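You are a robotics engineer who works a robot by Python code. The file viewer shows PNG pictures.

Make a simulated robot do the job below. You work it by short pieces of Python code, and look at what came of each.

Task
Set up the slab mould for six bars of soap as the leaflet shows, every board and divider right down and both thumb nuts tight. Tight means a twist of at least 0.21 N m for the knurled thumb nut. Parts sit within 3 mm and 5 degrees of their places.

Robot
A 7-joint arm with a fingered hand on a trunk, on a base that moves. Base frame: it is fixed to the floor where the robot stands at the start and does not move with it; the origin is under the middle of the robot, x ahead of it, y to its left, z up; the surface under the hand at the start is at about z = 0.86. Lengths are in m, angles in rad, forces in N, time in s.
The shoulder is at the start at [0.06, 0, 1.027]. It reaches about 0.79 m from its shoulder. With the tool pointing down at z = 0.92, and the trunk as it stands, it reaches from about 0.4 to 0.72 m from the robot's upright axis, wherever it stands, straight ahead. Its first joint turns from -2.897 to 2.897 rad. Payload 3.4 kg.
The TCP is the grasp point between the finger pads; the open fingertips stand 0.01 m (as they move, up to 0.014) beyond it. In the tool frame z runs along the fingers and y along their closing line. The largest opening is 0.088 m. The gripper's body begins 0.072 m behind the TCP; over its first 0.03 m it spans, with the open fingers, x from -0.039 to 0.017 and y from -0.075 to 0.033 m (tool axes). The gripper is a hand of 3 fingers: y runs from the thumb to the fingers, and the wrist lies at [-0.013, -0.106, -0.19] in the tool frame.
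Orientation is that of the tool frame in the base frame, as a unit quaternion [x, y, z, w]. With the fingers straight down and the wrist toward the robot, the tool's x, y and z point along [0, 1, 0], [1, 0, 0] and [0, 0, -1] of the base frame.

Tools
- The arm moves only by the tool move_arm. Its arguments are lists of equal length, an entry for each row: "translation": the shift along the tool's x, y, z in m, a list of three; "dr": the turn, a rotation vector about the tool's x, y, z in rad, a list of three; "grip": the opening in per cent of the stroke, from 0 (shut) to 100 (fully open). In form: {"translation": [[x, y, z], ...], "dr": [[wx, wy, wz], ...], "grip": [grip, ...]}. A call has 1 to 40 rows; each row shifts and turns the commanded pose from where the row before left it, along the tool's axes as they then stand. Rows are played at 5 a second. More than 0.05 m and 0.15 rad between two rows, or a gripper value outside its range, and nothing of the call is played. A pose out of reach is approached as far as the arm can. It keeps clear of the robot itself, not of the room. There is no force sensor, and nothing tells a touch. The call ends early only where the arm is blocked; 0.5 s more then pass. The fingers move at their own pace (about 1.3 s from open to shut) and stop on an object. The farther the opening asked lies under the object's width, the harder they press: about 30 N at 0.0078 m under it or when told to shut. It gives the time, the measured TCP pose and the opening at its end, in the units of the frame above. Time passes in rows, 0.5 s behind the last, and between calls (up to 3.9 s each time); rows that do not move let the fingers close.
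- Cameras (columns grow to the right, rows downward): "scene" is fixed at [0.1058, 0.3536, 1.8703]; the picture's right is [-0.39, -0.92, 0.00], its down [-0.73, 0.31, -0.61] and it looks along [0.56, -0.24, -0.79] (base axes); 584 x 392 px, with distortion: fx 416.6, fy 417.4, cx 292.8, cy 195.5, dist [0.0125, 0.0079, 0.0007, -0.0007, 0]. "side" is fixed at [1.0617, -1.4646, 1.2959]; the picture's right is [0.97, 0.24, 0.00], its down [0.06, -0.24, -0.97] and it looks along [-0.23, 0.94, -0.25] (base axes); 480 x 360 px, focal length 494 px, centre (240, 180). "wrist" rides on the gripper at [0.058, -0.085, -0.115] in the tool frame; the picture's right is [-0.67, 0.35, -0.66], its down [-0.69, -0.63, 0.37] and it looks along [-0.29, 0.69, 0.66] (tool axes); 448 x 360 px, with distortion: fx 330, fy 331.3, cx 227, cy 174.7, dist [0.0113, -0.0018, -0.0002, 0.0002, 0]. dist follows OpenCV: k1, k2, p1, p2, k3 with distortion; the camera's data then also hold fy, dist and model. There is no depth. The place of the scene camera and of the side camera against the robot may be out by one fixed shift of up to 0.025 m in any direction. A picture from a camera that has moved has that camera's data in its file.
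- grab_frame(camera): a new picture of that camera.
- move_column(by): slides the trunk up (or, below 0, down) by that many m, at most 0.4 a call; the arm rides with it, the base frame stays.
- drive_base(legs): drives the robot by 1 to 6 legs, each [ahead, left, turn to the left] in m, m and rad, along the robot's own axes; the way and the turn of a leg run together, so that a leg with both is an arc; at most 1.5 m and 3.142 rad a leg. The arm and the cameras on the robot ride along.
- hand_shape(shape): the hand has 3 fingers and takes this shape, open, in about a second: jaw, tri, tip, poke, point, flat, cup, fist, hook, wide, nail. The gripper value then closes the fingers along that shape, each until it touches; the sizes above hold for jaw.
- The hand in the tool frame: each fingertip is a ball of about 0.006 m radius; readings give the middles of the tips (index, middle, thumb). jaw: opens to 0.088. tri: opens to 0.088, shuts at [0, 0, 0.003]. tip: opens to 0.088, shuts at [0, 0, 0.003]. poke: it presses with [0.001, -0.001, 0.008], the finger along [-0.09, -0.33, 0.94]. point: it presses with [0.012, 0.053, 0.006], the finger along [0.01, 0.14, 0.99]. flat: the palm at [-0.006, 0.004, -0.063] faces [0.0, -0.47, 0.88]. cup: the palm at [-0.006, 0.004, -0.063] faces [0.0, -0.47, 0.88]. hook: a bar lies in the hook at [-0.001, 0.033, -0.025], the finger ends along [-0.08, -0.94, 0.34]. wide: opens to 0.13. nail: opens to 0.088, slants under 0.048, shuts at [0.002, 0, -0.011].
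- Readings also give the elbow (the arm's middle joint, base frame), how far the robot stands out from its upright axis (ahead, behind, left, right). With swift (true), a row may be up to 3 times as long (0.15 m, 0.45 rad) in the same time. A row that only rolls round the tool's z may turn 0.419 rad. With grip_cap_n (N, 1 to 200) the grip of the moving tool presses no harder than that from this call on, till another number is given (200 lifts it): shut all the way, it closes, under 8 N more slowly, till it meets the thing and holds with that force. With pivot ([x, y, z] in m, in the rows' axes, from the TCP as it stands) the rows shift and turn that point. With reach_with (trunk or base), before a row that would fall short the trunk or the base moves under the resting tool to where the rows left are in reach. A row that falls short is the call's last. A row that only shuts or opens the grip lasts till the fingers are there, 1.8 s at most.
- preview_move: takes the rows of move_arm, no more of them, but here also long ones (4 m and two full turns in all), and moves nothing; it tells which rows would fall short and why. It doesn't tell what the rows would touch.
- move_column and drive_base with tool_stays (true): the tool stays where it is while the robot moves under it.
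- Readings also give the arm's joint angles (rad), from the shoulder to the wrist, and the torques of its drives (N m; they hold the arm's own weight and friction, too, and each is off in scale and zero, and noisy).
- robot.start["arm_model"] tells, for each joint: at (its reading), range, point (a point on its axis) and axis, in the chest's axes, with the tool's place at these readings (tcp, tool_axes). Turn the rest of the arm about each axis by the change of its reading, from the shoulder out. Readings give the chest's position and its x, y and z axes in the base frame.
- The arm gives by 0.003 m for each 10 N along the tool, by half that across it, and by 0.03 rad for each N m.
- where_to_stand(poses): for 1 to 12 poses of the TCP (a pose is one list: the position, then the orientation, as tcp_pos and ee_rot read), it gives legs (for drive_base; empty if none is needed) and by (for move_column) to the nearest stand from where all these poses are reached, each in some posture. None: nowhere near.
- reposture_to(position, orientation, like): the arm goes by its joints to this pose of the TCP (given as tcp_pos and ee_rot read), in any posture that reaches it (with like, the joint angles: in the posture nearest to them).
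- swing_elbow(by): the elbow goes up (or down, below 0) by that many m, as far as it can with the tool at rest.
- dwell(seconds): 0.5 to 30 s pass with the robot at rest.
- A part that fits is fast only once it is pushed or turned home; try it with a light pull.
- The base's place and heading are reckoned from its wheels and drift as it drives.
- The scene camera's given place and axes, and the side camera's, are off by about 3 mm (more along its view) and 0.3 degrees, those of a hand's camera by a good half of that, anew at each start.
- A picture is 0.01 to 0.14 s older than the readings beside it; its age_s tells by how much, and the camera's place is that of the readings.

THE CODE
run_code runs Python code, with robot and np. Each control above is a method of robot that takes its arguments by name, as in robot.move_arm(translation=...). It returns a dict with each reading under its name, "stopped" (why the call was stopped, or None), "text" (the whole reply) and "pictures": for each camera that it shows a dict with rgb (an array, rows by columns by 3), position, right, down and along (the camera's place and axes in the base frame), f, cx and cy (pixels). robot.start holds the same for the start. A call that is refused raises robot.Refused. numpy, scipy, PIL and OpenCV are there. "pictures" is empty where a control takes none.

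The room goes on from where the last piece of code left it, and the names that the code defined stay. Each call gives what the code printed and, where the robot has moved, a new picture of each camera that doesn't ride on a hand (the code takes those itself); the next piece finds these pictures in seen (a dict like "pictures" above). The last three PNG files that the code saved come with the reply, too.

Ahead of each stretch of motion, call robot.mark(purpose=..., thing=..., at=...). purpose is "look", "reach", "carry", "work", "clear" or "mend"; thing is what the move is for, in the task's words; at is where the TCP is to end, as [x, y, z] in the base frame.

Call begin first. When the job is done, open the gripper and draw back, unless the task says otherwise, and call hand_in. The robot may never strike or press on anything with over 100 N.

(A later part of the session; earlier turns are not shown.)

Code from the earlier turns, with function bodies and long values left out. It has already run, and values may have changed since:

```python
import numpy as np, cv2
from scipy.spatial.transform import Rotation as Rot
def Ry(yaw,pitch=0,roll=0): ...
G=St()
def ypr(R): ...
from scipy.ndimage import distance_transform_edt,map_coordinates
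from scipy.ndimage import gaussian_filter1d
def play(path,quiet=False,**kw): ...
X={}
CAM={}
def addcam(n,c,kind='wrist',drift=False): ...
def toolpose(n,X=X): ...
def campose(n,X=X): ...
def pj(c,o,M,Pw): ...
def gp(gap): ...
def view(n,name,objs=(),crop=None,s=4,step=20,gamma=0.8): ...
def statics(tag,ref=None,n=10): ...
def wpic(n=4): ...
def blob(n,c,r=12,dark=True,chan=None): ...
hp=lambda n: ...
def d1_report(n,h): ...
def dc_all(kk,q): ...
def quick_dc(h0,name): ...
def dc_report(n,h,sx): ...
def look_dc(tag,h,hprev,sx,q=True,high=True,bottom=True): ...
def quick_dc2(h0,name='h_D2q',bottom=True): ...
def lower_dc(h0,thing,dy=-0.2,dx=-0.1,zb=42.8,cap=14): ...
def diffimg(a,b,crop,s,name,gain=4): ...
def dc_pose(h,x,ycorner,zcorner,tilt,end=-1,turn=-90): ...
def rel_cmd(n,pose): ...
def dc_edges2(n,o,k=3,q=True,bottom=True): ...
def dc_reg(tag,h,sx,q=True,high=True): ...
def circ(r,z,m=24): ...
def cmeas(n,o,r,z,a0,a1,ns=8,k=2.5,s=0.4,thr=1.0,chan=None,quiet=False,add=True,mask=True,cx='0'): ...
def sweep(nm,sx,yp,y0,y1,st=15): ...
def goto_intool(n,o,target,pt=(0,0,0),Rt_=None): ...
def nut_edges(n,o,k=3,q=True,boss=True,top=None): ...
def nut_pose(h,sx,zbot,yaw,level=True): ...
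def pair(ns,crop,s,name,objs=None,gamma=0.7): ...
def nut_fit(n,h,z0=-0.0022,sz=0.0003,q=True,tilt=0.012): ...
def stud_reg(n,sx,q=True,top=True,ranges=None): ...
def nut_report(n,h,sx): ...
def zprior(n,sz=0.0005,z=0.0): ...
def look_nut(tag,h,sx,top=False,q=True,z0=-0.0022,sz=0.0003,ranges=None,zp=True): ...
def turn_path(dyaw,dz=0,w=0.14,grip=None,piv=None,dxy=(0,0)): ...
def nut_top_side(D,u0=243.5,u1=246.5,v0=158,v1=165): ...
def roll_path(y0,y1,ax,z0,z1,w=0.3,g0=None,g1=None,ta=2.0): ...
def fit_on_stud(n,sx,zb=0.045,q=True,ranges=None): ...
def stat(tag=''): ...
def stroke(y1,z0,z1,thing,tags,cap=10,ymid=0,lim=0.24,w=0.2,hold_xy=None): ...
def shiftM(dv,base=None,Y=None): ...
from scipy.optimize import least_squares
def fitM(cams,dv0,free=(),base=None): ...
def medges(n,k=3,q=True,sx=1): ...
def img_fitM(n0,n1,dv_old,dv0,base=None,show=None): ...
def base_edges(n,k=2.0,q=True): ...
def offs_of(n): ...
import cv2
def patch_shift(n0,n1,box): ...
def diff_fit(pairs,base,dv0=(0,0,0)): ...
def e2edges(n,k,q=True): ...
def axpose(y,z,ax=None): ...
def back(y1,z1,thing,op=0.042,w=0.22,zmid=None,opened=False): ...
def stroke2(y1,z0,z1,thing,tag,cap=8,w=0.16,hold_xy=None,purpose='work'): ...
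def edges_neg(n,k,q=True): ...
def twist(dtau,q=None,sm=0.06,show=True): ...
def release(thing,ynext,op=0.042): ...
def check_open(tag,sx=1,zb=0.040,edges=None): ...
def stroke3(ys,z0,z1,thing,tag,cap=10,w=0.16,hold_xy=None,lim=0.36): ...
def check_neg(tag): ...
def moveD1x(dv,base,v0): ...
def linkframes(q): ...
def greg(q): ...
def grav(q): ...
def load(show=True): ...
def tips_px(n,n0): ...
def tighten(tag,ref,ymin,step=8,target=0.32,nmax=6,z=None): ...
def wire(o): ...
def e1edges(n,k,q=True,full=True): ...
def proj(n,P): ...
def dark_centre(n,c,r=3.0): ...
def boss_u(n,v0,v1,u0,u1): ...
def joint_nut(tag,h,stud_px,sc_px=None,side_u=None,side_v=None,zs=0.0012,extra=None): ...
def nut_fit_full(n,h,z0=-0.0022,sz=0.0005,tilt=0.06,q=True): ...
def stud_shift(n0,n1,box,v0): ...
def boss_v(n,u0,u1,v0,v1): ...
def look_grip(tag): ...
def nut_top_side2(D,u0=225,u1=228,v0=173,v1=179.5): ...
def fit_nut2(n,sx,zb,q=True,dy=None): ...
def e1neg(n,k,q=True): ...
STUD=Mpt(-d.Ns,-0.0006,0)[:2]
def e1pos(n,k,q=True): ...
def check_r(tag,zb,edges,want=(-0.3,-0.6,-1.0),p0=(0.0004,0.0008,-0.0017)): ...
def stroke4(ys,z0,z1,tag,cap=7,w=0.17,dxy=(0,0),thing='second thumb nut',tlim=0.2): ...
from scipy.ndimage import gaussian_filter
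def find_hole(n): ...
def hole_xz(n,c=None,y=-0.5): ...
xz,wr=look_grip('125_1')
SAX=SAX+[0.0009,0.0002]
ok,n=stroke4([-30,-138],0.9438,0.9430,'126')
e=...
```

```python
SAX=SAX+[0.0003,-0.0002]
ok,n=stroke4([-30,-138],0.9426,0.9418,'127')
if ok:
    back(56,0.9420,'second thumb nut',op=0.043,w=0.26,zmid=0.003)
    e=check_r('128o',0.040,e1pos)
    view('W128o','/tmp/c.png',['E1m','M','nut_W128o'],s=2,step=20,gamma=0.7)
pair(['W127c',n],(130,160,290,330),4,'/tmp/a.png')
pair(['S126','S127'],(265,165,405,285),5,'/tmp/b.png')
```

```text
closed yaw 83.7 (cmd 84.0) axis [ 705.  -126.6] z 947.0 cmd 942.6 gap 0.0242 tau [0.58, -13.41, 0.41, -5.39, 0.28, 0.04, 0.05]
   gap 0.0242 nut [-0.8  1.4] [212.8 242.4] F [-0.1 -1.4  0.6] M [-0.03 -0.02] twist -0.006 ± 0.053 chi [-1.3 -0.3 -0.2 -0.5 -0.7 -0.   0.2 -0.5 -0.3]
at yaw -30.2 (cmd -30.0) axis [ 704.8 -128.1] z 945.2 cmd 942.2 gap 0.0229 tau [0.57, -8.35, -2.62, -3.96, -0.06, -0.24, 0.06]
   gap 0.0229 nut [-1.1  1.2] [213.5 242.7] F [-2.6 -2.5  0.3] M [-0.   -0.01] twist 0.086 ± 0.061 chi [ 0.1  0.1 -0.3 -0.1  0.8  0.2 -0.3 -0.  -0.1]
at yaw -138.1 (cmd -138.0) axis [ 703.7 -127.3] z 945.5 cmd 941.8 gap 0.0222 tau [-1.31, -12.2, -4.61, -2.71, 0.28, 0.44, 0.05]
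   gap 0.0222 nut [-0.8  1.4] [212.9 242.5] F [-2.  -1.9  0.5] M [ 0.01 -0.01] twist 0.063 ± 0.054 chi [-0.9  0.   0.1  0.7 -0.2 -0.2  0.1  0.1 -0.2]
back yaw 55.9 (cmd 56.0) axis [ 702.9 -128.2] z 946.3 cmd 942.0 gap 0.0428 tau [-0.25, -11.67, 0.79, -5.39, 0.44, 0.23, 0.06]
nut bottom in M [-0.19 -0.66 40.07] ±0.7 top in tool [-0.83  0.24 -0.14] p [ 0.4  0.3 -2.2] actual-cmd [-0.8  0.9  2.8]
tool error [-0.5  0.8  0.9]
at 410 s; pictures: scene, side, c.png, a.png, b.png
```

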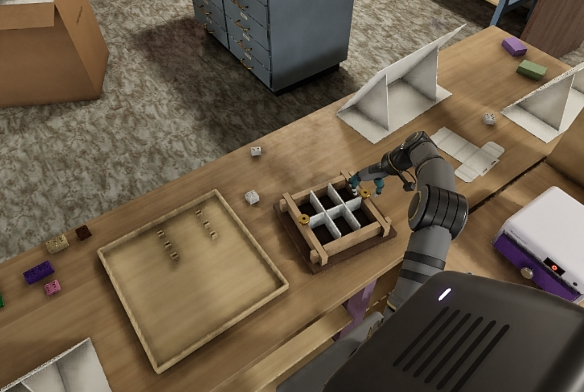

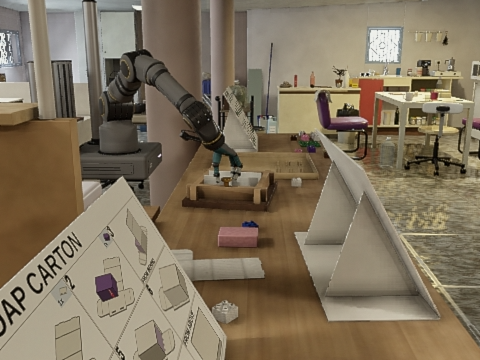

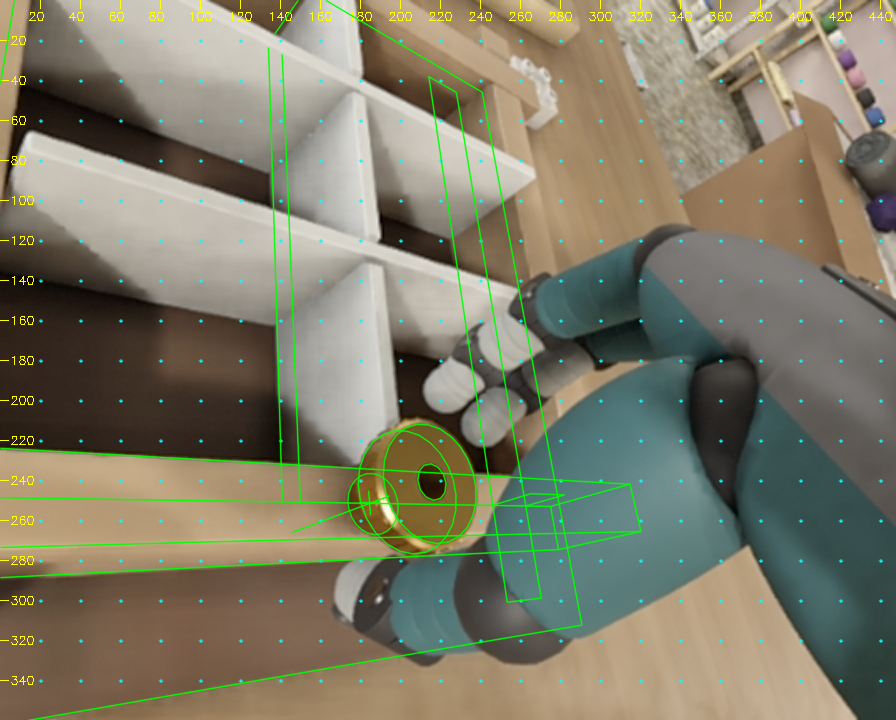

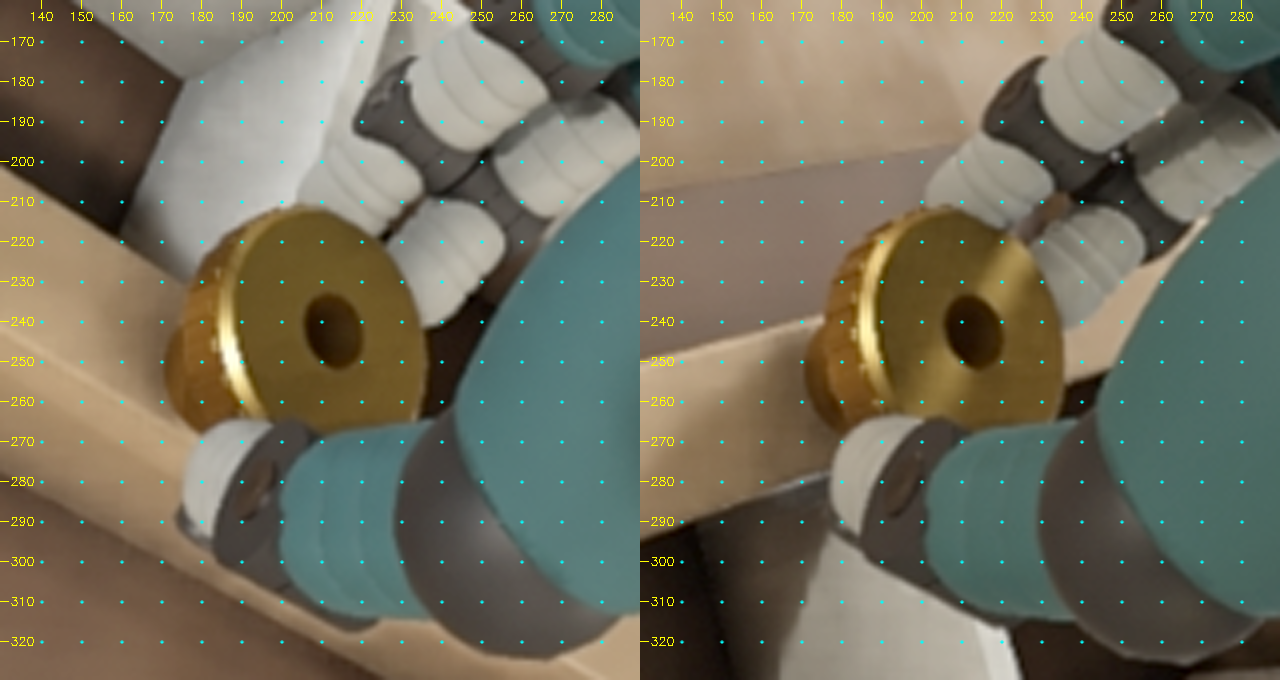

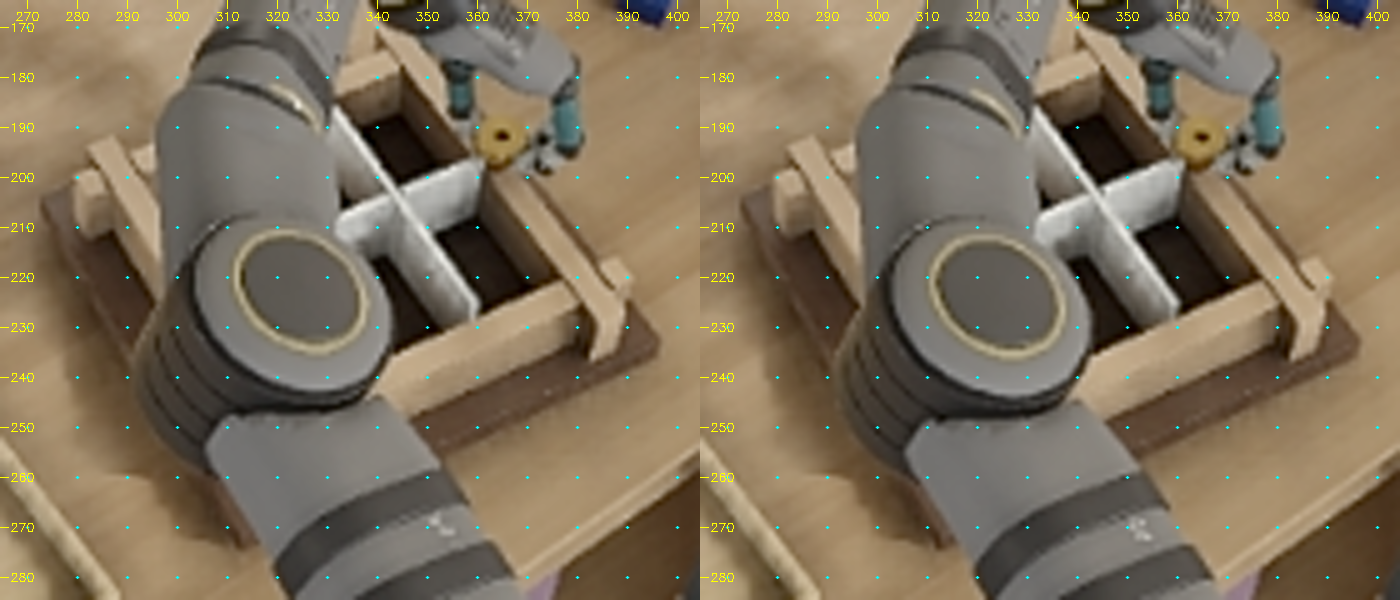

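```python
SAX=SAX+[0.0006,0.0002]
ok,n=stroke4([-6,-68],0.9406,0.9402,'128',w=0.16,tlim=0.16)
if ok:
    back(56,0.9404,'second thumb nut',op=0.042,w=0.22,zmid=0.002)
    e=check_r('129o',0.0396,e1pos,want=(0,-0.6,-1.6))
pair(['W128c',n],(130,160,290,330),4,'/tmp/a.png')
pair(['S127','S128'],(265,165,405,285),5,'/tmp/b.png')
```

```text
closed yaw 55.9 (cmd 56.0) axis [ 705.1 -126.4] z 944.9 cmd 940.6 gap 0.0233 tau [0.58, -11.73, 0.22, -5.18, 0.29, 0.25, 0.1]
   gap 0.0233 nut [-1.3  0.7] [214.5 242.8] F [ 0.9 -1.7  0.2] M [-0.03 -0.  ] twist 0.004 ± 0.053 chi [-1.1 -0.7 -0.2  0.  -0.6 -0.2  0.2 -0.5 -0. ]
at yaw -6.2 (cmd -6.0) axis [ 704.5 -128.2] z 945.6 cmd 940.4 gap 0.0228 tau [0.87, -10.64, -1.82, -4.72, 0.04, -0.38, 0.07]
   gap 0.0228 nut [-0.6  0.5] [213.8 241.8] F [-2.  -5.  -2.7] M [-0.   -0.02] twist 0.105 ± 0.056 chi [ 1.1  0.8  0.5 -0.9 -0.1  0.6  0.1 -0.  -0.3]
at yaw -68.3 (cmd -68.0) axis [ 703.7 -128. ] z 945.0 cmd 940.2 gap 0.0221 tau [-1.33, -8.7, -6.0, -4.19, 0.1, -0.04, 0.13]
   gap 0.0221 nut [-0.7  0.5] [213.9 241.8] F [-0.1 -2.9 -2.2] M [ 0.   -0.01] twist 0.072 ± 0.059 chi [ 0.1 -1.3  0.5  0.9  0.3 -0.4 -0.1  0.  -0.2]
back yaw 55.7 (cmd 56.0) axis [ 703.3 -127.9] z 945.4 cmd 940.4 gap 0.0426 tau [-0.32, -11.64, 0.68, -5.33, 0.46, 0.24, 0.05]
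nut bottom in M [-0.32 -0.68 39.8 ] ±0.7 top in tool [-0.62 -0.94 -0.94] p [ 0.1  0.4 -2.2] actual-cmd [-0.5  1.4  3.3]
tool error [-0.6 -0.3  0.7]
at 420 s; pictures: scene, side, a.png, b.png
```

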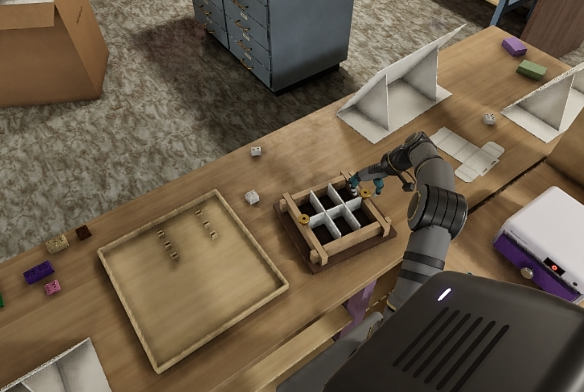

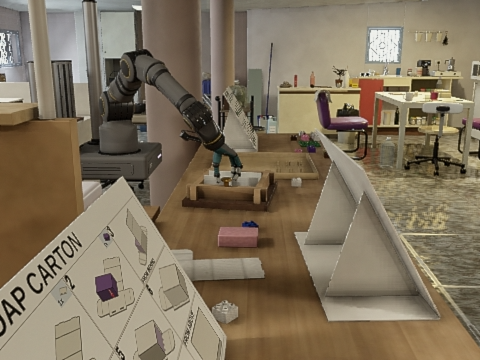

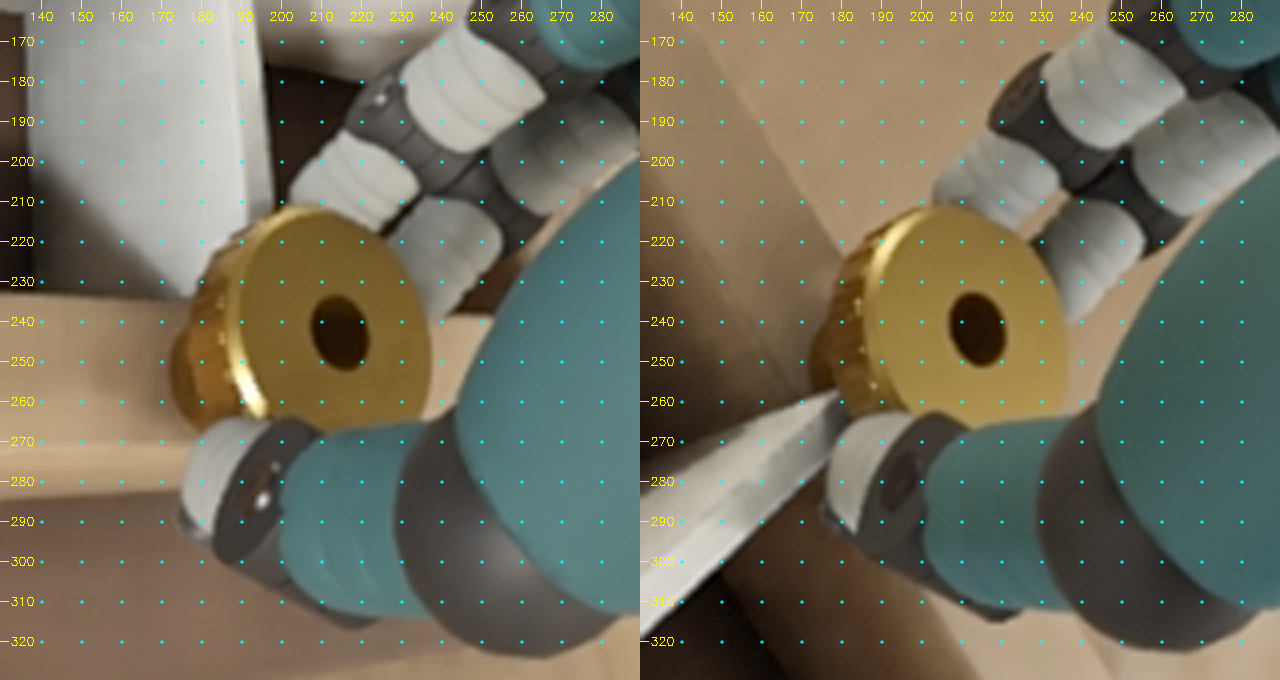

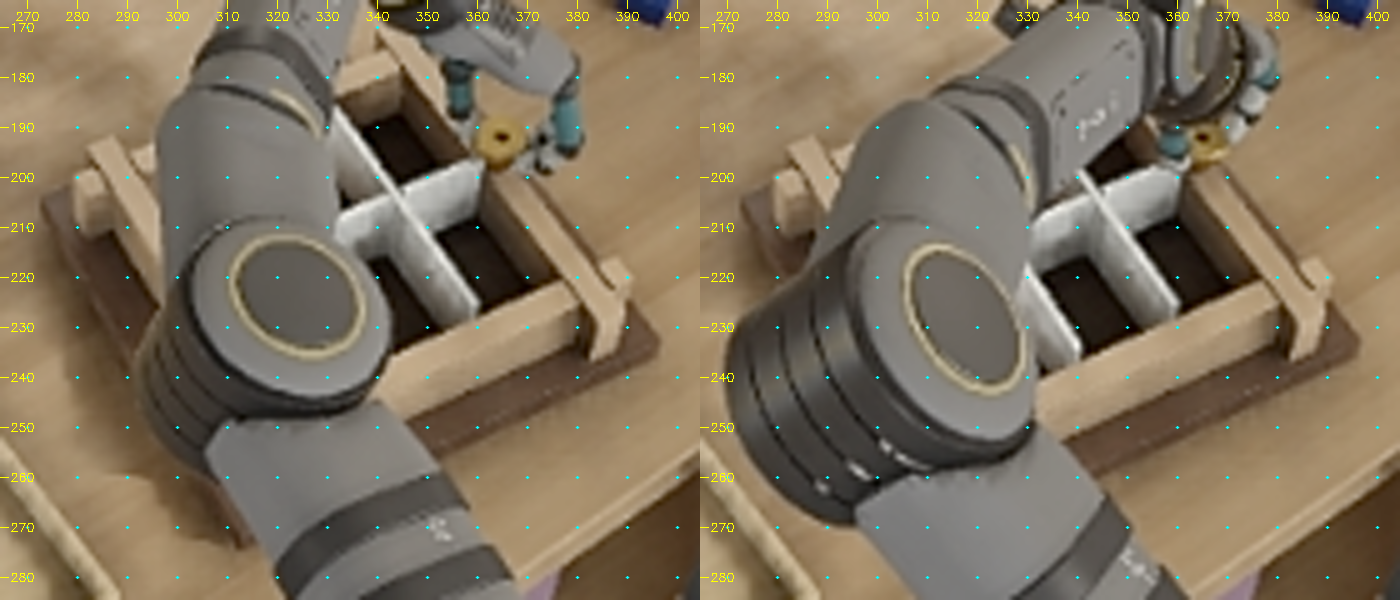

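```python
def feel(tag,ymin,step=21,tlim=0.18,dz=0.0):
    x0=hole_xz('W'+tag+'c')[0];i=0;seated=False;n=None
    while ypr(G.Rc)[0]>ymin+3:
        y0=ypr(G.Rc)[0];y1=max(ymin,y0-step);zz=G.pc[2]
        play([axpose(y0+(y1-y0)*f,zz+dz*f)+(0,) for f in(0.17,0.5,0.83,1.0)],quiet=True)
        n='W%s_%d'%(tag,i);i+=1;addcam(n,wpic(3));xz,uv=hole_xz(n)
        print('yaw %.0f'%y1,'gap',G.r['finger_gap'],'nut',xz,uv,'rz %.2f'%np.degrees(Rot.from_matrix(G.Rc.T@CAM[n]['tool'][1]).as_rotvec())[2],end=' ')
        w=load()
        if w[5]>tlim: seated=True;break
        if abs(xz[0]-x0[0])>2.0 or np.linalg.norm(w[:2])>6: print('STOP');break
    return seated,n
PIV=np.array([0.0,-0.0006,0.]);SAX=SAX+[0.0003,-0.0005]
p,R=axpose(56,0.9396)
robot.mark(purpose='work',thing='second thumb nut: grip and tighten',at=axpose(-68,0.9394)[0].tolist())
play([(p,R,gp(0.038)),(p,R,0)],quiet=True,grip_cap_n=20);stat('closed');load()
addcam('W129c',wpic(6));print('nut x,z',*hole_xz('W129c'),G.r['fingertips'])
seated,n=feel('129',-68,dz=-0.00005)
statics('129',n)
pair(['W129c',n],(130,160,290,330),4,'/tmp/a.png')
pair(['S128','S129'],(265,165,405,285),5,'/tmp/b.png')
```

```text
closed yaw 55.7 (cmd 56.0) axis [ 703.9 -127.7] z 946.1 cmd 939.6 gap 0.0226 tau [0.3, -12.16, 0.26, -5.4, 0.34, 0.16, 0.1]
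F [ 0.4 -1.5 -0.1] M [-0.01 -0.  ] twist 0.011 ± 0.053 chi [-0.5 -0.3 -0.1 -0.1 -0.3 -0.1  0.1 -0.2 -0. ]
nut x,z [-0.3 -0.3] [214.3 240.8] [[0.0051, 0.0172, 0.0042], [-0.0098, 0.0164, 0.0032], [-0.0002, -0.0189, 0.0029]]
yaw 35 gap 0.0226 nut [ 0.1 -0.3] [213.8 240.4] rz -0.09 F [ 1.2 -2.4  0.6] M [-0.02 -0.01] twist 0.095 ± 0.053 chi [-0.8  0.8 -0.  -1.6 -0.9  0.3  0.4 -0.3 -0.2]
yaw 14 gap 0.0202 nut [ 3.7 -3.5] [212.7 233.5] rz 0.07 F [ 0.3 -2.3  0.1] M [-0.01 -0.02] twist 0.098 ± 0.054 chi [ 0.2  1.2  0.  -1.4 -0.5  0.6  0.3 -0.1 -0.3]
STOP
at 425 s; pictures: scene, side, a.png, b.png
```

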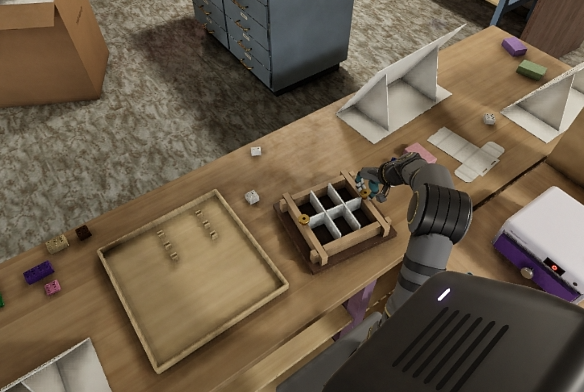

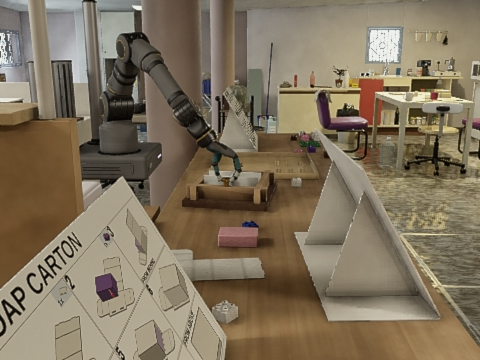

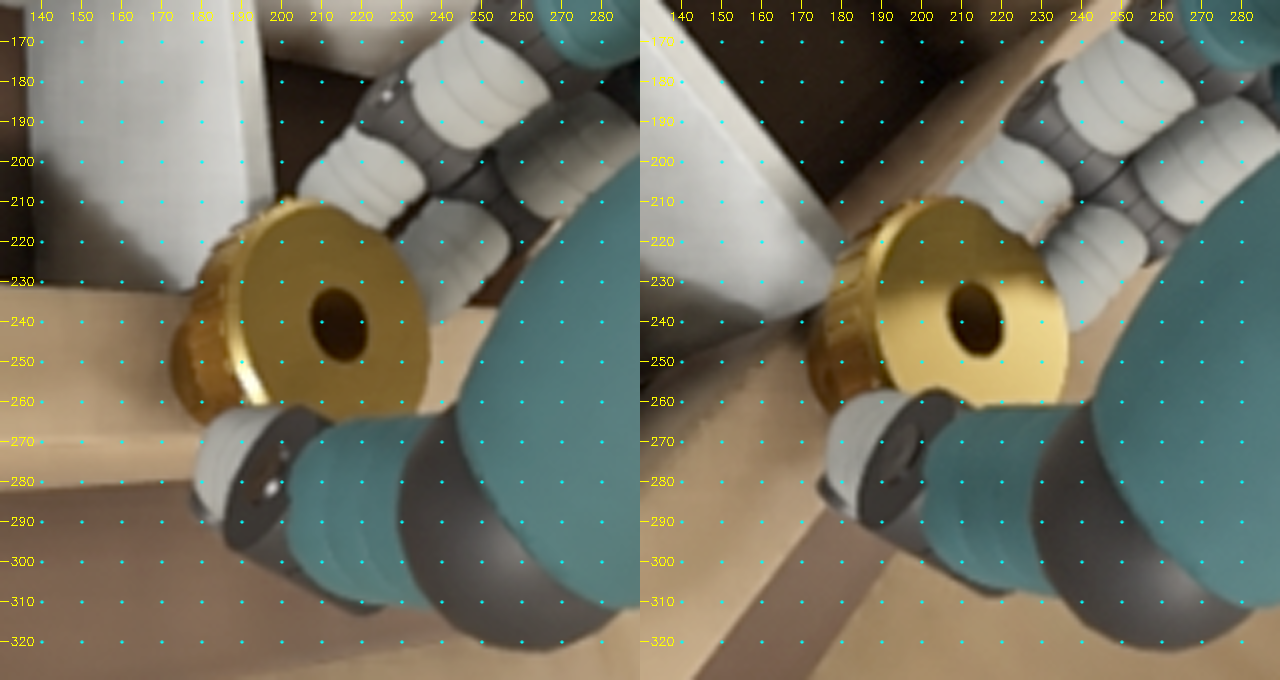

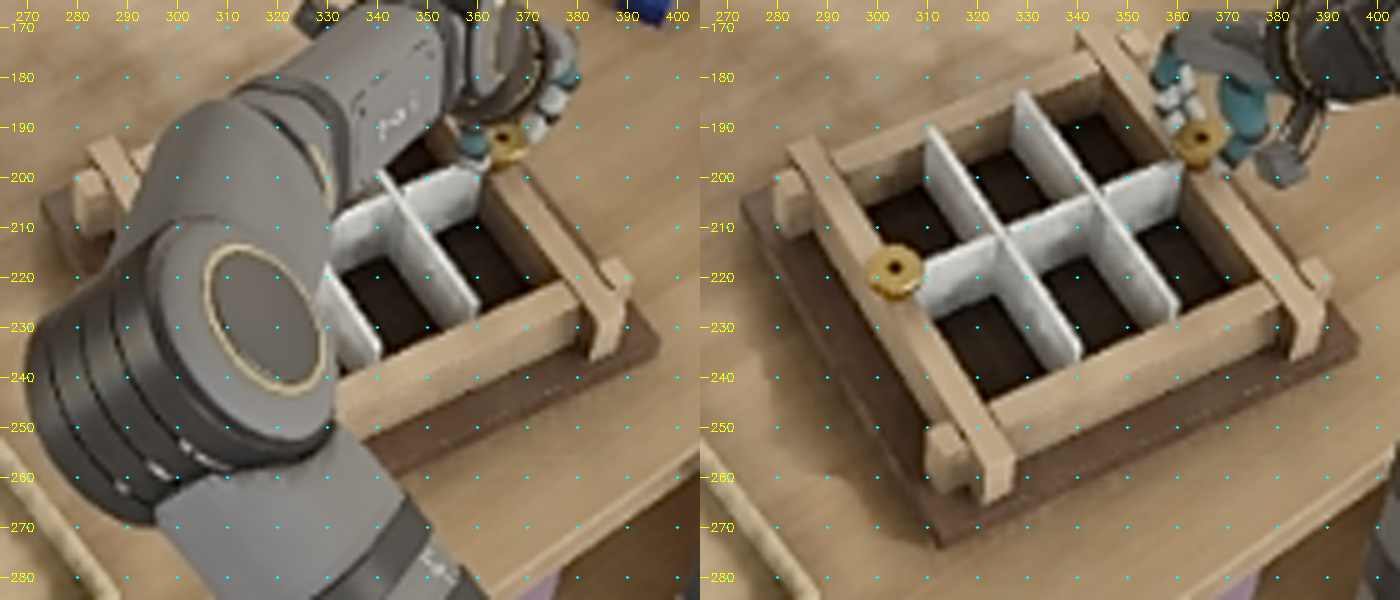

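```python
def hole_uv(n):
    c=find_hole(n);f=CAM[n]['c']['f32'];g=(f[...,0]+f[...,1]).astype(np.float32);c=np.array(c,float)
    for it in range(3):
        pts=[]
        for a in np.linspace(0,2*np.pi,24,endpoint=False):
            rr=np.arange(3,14,0.2);pr=map_coordinates(g,[c[1]+rr*np.sin(a),c[0]+rr*np.cos(a)],order=1);gr=gaussian_filter1d(np.log(pr+10),3,order=1);r_=rr[gr.argmax()];pts.append(c+r_*np.array([np.cos(a),np.sin(a)]))
        c=np.array(cv2.fitEllipse(np.array(pts,np.float32))[0])
    return c
def hole_xz(n,c=None,y=-0.5):
    uv=hole_uv(n);c_=CAM[n]['c'];p,R=toolpose(n);c0,M_=campose(n)
    s=least_squares(lambda v:pj(c_,c0,M_,(p+R@np.array([v[0],y,v[1]])/1000)[None])[0]-uv,[-1.,-1.]);return s.x.round(1),uv.round(1)
print([hole_xz(t) for t in('W129c','W129_0','W129_1')])
CAM['W130c']=CAM['W129c'];X['p_W130c']=X['p_W129c']
seated,n=feel('130',-68,dz=-0.0001)
statics('130',n)
pair(['W129c',n],(130,160,290,330),4,'/tmp/a.png')
pair(['S129','S130'],(265,165,405,285),5,'/tmp/b.png')
```

```text
[(array([-0.2, -0.4]), array([214.3, 240.7])), (array([ 0.1, -0.3]), array([213.8, 240.4])), (array([ 0.7, -0.7]), array([213.5, 239.2]))]
yaw -7 gap 0.0201 nut [-0.4 -0.5] [214.9 241. ] rz 0.06 F [ 0.5 -1.8 -0.5] M [-0.01  0.01] twist 0.046 ± 0.057 chi [-1.7 -0.  -1.1 -0.5 -1.5 -0.   0.6 -0.2  0.2]
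yaw -28 gap 0.02 nut [ 0.2 -1. ] [214.6 239.8] rz 0.28 F [-0.4 -1.6 -1.2] M [-0.01 -0.01] twist 0.104 ± 0.061 chi [ 0.2  0.3 -0.3 -0.4  0.5  0.4 -0.2 -0.1 -0.1]
yaw -49 gap 0.0201 nut [ 1.9 -0.9] [212.  237.5] rz 0.07 F [ 2.4 -0.3 -0. ] M [ 0.   -0.01] twist 0.072 ± 0.062 chi [ 0.1 -0.4  0.1  0.5  0.6 -0.2 -0.2  0.1 -0.1]
STOP
at 429 s; pictures: scene, side, a.png, b.png
```

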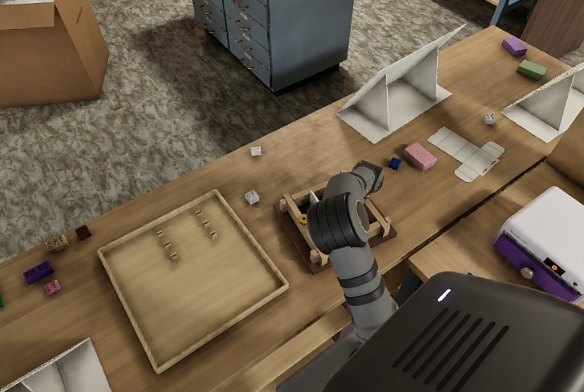

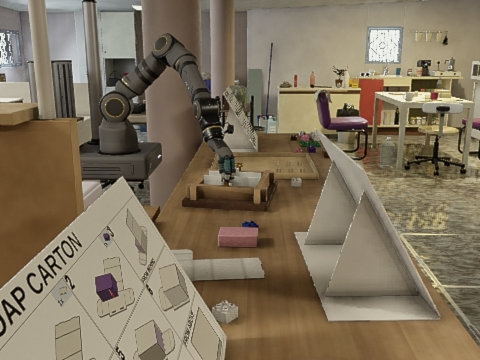

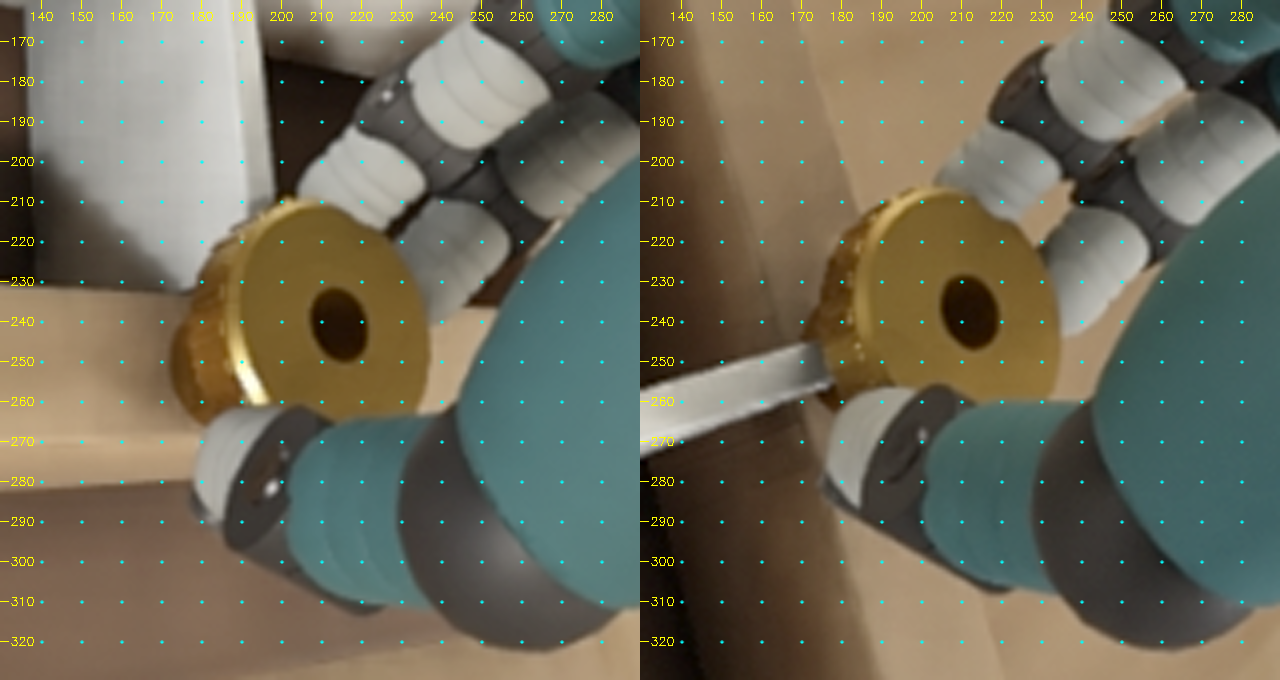

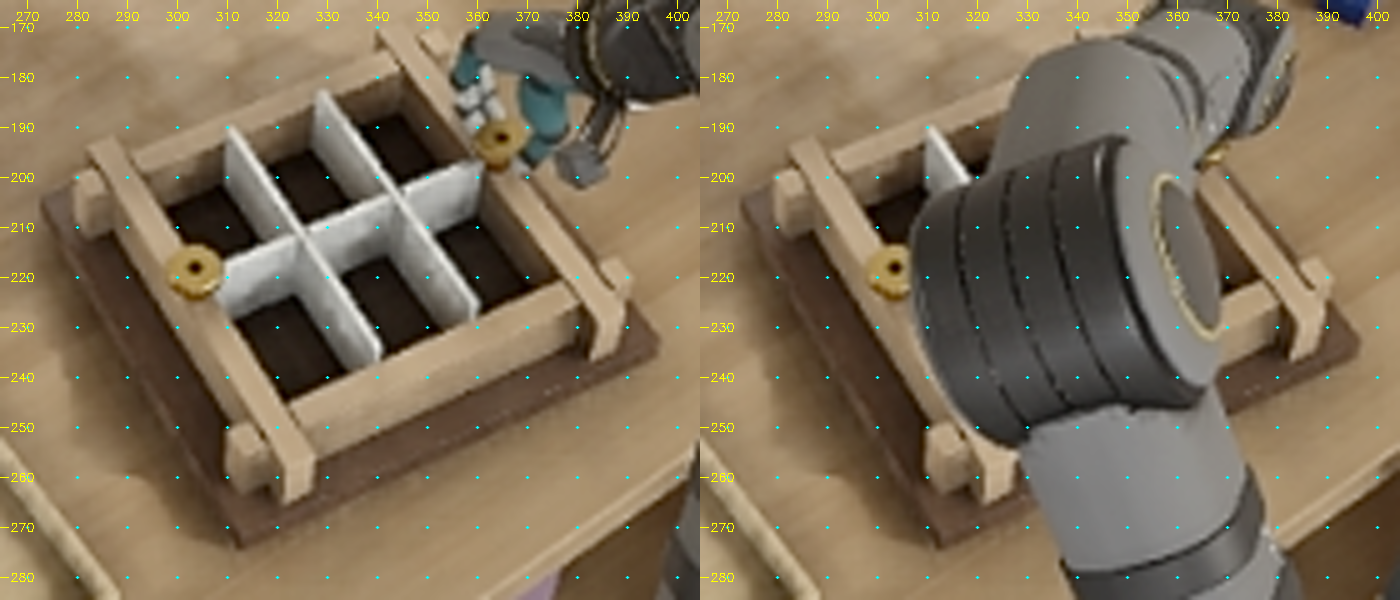

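```python
PIV=np.array([-0.0004,-0.0006,0.])
back(56,0.9394,'second thumb nut',op=0.042,w=0.22,zmid=0.002)
e=check_r('131o',0.0393,e1pos,want=(-0.3,-0.6,-1.6))
if np.abs(e).max()<1.8:
    dl=Ry(56)@np.clip(e,-1,1)/1000*np.array([0.6,0.6,0.6]);SAX=SAX+dl[:2]
    p,R=axpose(56,G.pc[2]+dl[2])
    robot.mark(purpose='work',thing='second thumb nut: grip and tighten',at=axpose(-50,p[2])[0].tolist())
    play([(p,R,gp(0.038)),(p,R,0)],quiet=True,grip_cap_n=22);stat('closed');load()
    addcam('W131c',wpic(6));print('nut x,z',*hole_xz('W131c'),G.r['fingertips'])
    seated,n=feel('131',-64,step=20,dz=-0.00005)
    statics('131',n)
    pair(['W131c',n],(130,160,290,330),4,'/tmp/a.png')
    pair(['S129','S131'],(265,165,405,285),5,'/tmp/b.png')
```

```text
back yaw 55.6 (cmd 56.0) axis [ 703.2 -128.4] z 945.2 cmd 939.4 gap 0.0408 tau [-0.58, -11.64, 0.79, -5.32, 0.44, 0.23, 0.04]
nut bottom in M [-0.34 -0.7  39.54] ±0.7 top in tool [-0.87 -0.14 -0.77] p [ 0.3  0.6 -2.4] actual-cmd [-1.4  1.3  4.2]
tool error [-0.6  0.5  0.8]
closed yaw 55.6 (cmd 56.0) axis [ 703.4 -127.1] z 944.5 cmd 938.9 gap 0.0241 tau [0.06, -12.56, 0.83, -5.28, 0.65, -0.06, 0.04]
F [-0.8 -0.3 -0. ] M [-0.03 -0.01] twist -0.008 ± 0.053 chi [-1.2  0.4  0.1 -1.4 -0.9  0.1  0.4 -0.5 -0.2]
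nut x,z [-0.8 -0.6] [215.6 241.5] [[0.0047, 0.0164, 0.0029], [-0.0089, 0.0166, 0.0032], [0.0005, -0.0191, 0.0023]]
yaw 36 gap 0.0202 nut [-1.3 -0.8] [216.6 242. ] rz 0.16 F [-0.7 -2.2  0.9] M [-0.01 -0.01] twist 0.087 ± 0.053 chi [-0.7  0.8 -0.4 -1.3 -0.4  0.3  0.2 -0.2 -0.2]
yaw 16 gap 0.0201 nut [-0.2 -1. ] [215.3 240.5] rz 0.35 F [ 1.  -2.6  1.1] M [-0.   -0.02] twist 0.031 ± 0.054 chi [ 0.8  1.3  0.6 -1.4 -0.3  0.6  0.2 -0.  -0.3]
yaw -4 gap 0.0196 nut [-0.6 -0.4] [215.  241.3] rz 0.23 F [-1.6 -3.7 -3.1] M [-0.   -0.01] twist 0.110 ± 0.056 chi [ 0.9  0.6  0.5 -0.6  0.1  0.4  0.  -0.  -0.2]
yaw -24 gap 0.0203 nut [-0.6 -0.3] [214.8 241.3] rz 0.26 F [-2.6 -4.6 -2.6] M [-0.01 -0.01] twist 0.089 ± 0.060 chi [ 0.5  0.5 -0.2 -0.7  0.3  0.6 -0.1 -0.1 -0.2]
yaw -44 gap 0.0203 nut [-1.6 -0.5] [216.7 242.6] rz 0.17 F [-3.3 -0.7 -0.2] M [ 0.01 -0.  ] twist 0.077 ± 0.062 chi [-0.2 -0.5  0.2  0.8  0.5 -0.5 -0.2  0.2 -0. ]
yaw -64 gap 0.0204 nut [-1.8 -0.6] [217.  242.8] rz 0.13 F [-4.2 -0.5 -0.8] M [ 0.01 -0.01] twist 0.102 ± 0.060 chi [-0.8 -0.3 -0.3  1.3  0.5 -0.6 -0.1  0.2 -0.2]
at 443 s; pictures: scene, side, a.png, b.png
```

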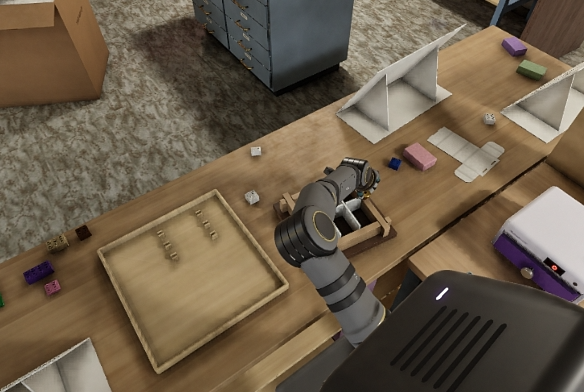

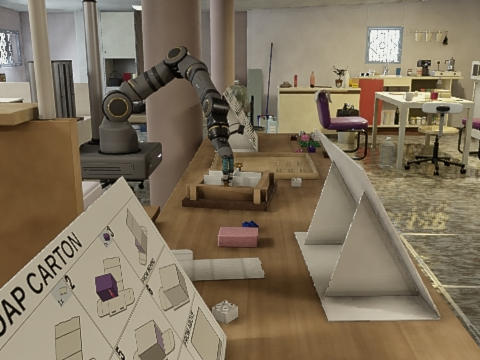

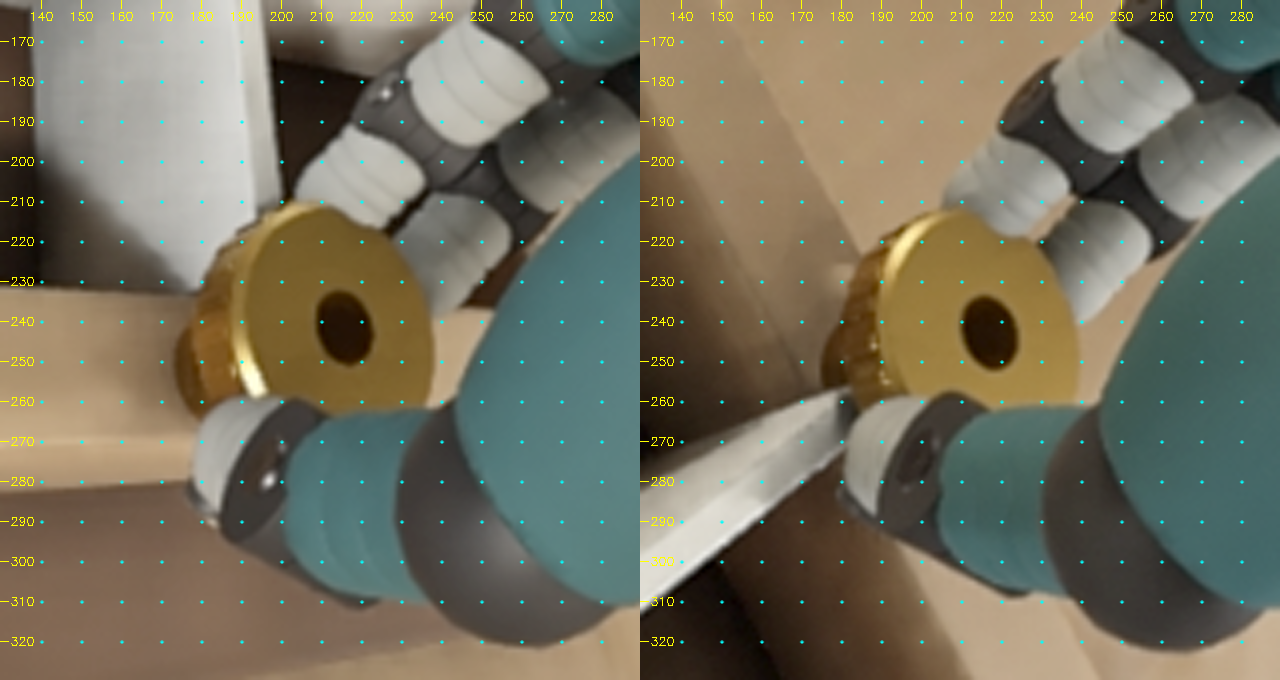

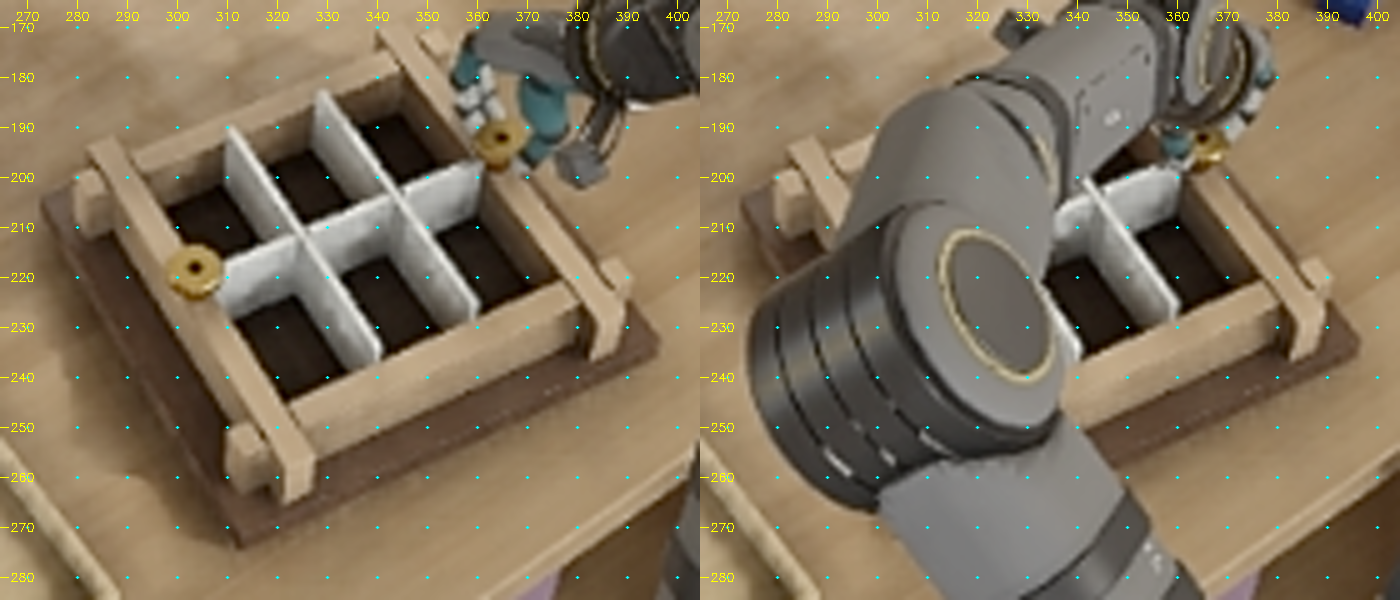

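```python
PIV=np.array([0.0,-0.0006,0.])
back(56,0.9386,'second thumb nut',op=0.042,w=0.22,zmid=0.002)
e=check_r('132o',0.0391,e1pos,want=(0.2,-0.6,-1.6))
if np.abs(e).max()<1.8:
    dl=Ry(56)@np.clip(e,-1,1)/1000*np.array([0.6,0.6,0.6]);SAX=SAX+dl[:2]
    p,R=axpose(56,G.pc[2]+dl[2])
    robot.mark(purpose='work',thing='second thumb nut: grip and tighten',at=axpose(-20,p[2])[0].tolist())
    play([(p,R,gp(0.038)),(p,R,0)],quiet=True,grip_cap_n=25);stat('closed');load()
    addcam('W132c',wpic(6));print('nut x,z',*hole_xz('W132c'),G.r['fingertips'])
    seated,n=feel('132',-52,step=18,dz=-0.00005,tlim=0.16)
    statics('132',n)
    pair(['W132c',n],(130,160,290,330),4,'/tmp/a.png')
    pair(['S129','S132'],(265,165,405,285),5,'/tmp/b.png')
```

```text
back yaw 55.9 (cmd 56.0) axis [ 704.8 -127.8] z 943.8 cmd 938.6 gap 0.0418 tau [-0.19, -11.67, 0.66, -5.33, 0.43, 0.25, 0.06]
nut bottom in M [-0.32 -0.7  39.22] ±0.7 top in tool [ 0.9  -0.8  -2.52] p [ 0.3  0.3 -2.2] actual-cmd [-0.3  1.1  2.9]
tool error [ 0.7 -0.2 -0.9]
closed yaw 55.8 (cmd 56.0) axis [ 703.  -128.6] z 944.1 cmd 939.2 gap 0.0244 tau [0.07, -11.91, 0.99, -5.61, 0.67, 0.07, 0.08]
F [-0.4 -0.1 -0.1] M [-0.04 -0.  ] twist 0.013 ± 0.053 chi [-1.6 -1.  -0.4  0.1 -0.8 -0.3  0.3 -0.6 -0. ]
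nut x,z [ 0.  -0.9] [214.7 240.2] [[0.0049, 0.017, 0.0031], [-0.0092, 0.0157, 0.003], [0.0003, -0.0187, 0.0026]]
yaw 38 gap 0.0216 nut [-0.1 -0.7] [214.7 240.4] rz 0.10 F [-0.6 -1.7 -2.1] M [-0.02 -0.01] twist 0.082 ± 0.053 chi [-0.3  0.8  0.9 -1.5 -1.1  0.2  0.4 -0.4 -0.2]
yaw 20 gap 0.0216 nut [-0. -1.] [214.9 240.1] rz -0.06 F [-0.4 -2.5 -2. ] M [-0.01 -0.01] twist 0.067 ± 0.054 chi [-0.2  0.7 -0.  -1.1 -0.5  0.3  0.3 -0.1 -0.1]
yaw 2 gap 0.0209 nut [-0.3 -1.5] [216.1 240.3] rz 0.17 F [-1.2 -2.3 -3.2] M [-0.02 -0.  ] twist 0.063 ± 0.055 chi [-1.2  0.7 -0.8 -1.5 -1.6  0.4  0.7 -0.3 -0.1]
yaw -16 gap 0.0206 nut [-1.9 -0.5] [217. 243.] rz -0.21 F [-4.2 -1.1 -5.6] M [-0.01 -0.02] twist 0.237 ± 0.058 chi [ 0.9  0.8 -0.  -1.   0.4  0.8 -0.1 -0.1 -0.4]
at 454 s; pictures: scene, side, a.png, b.png
```

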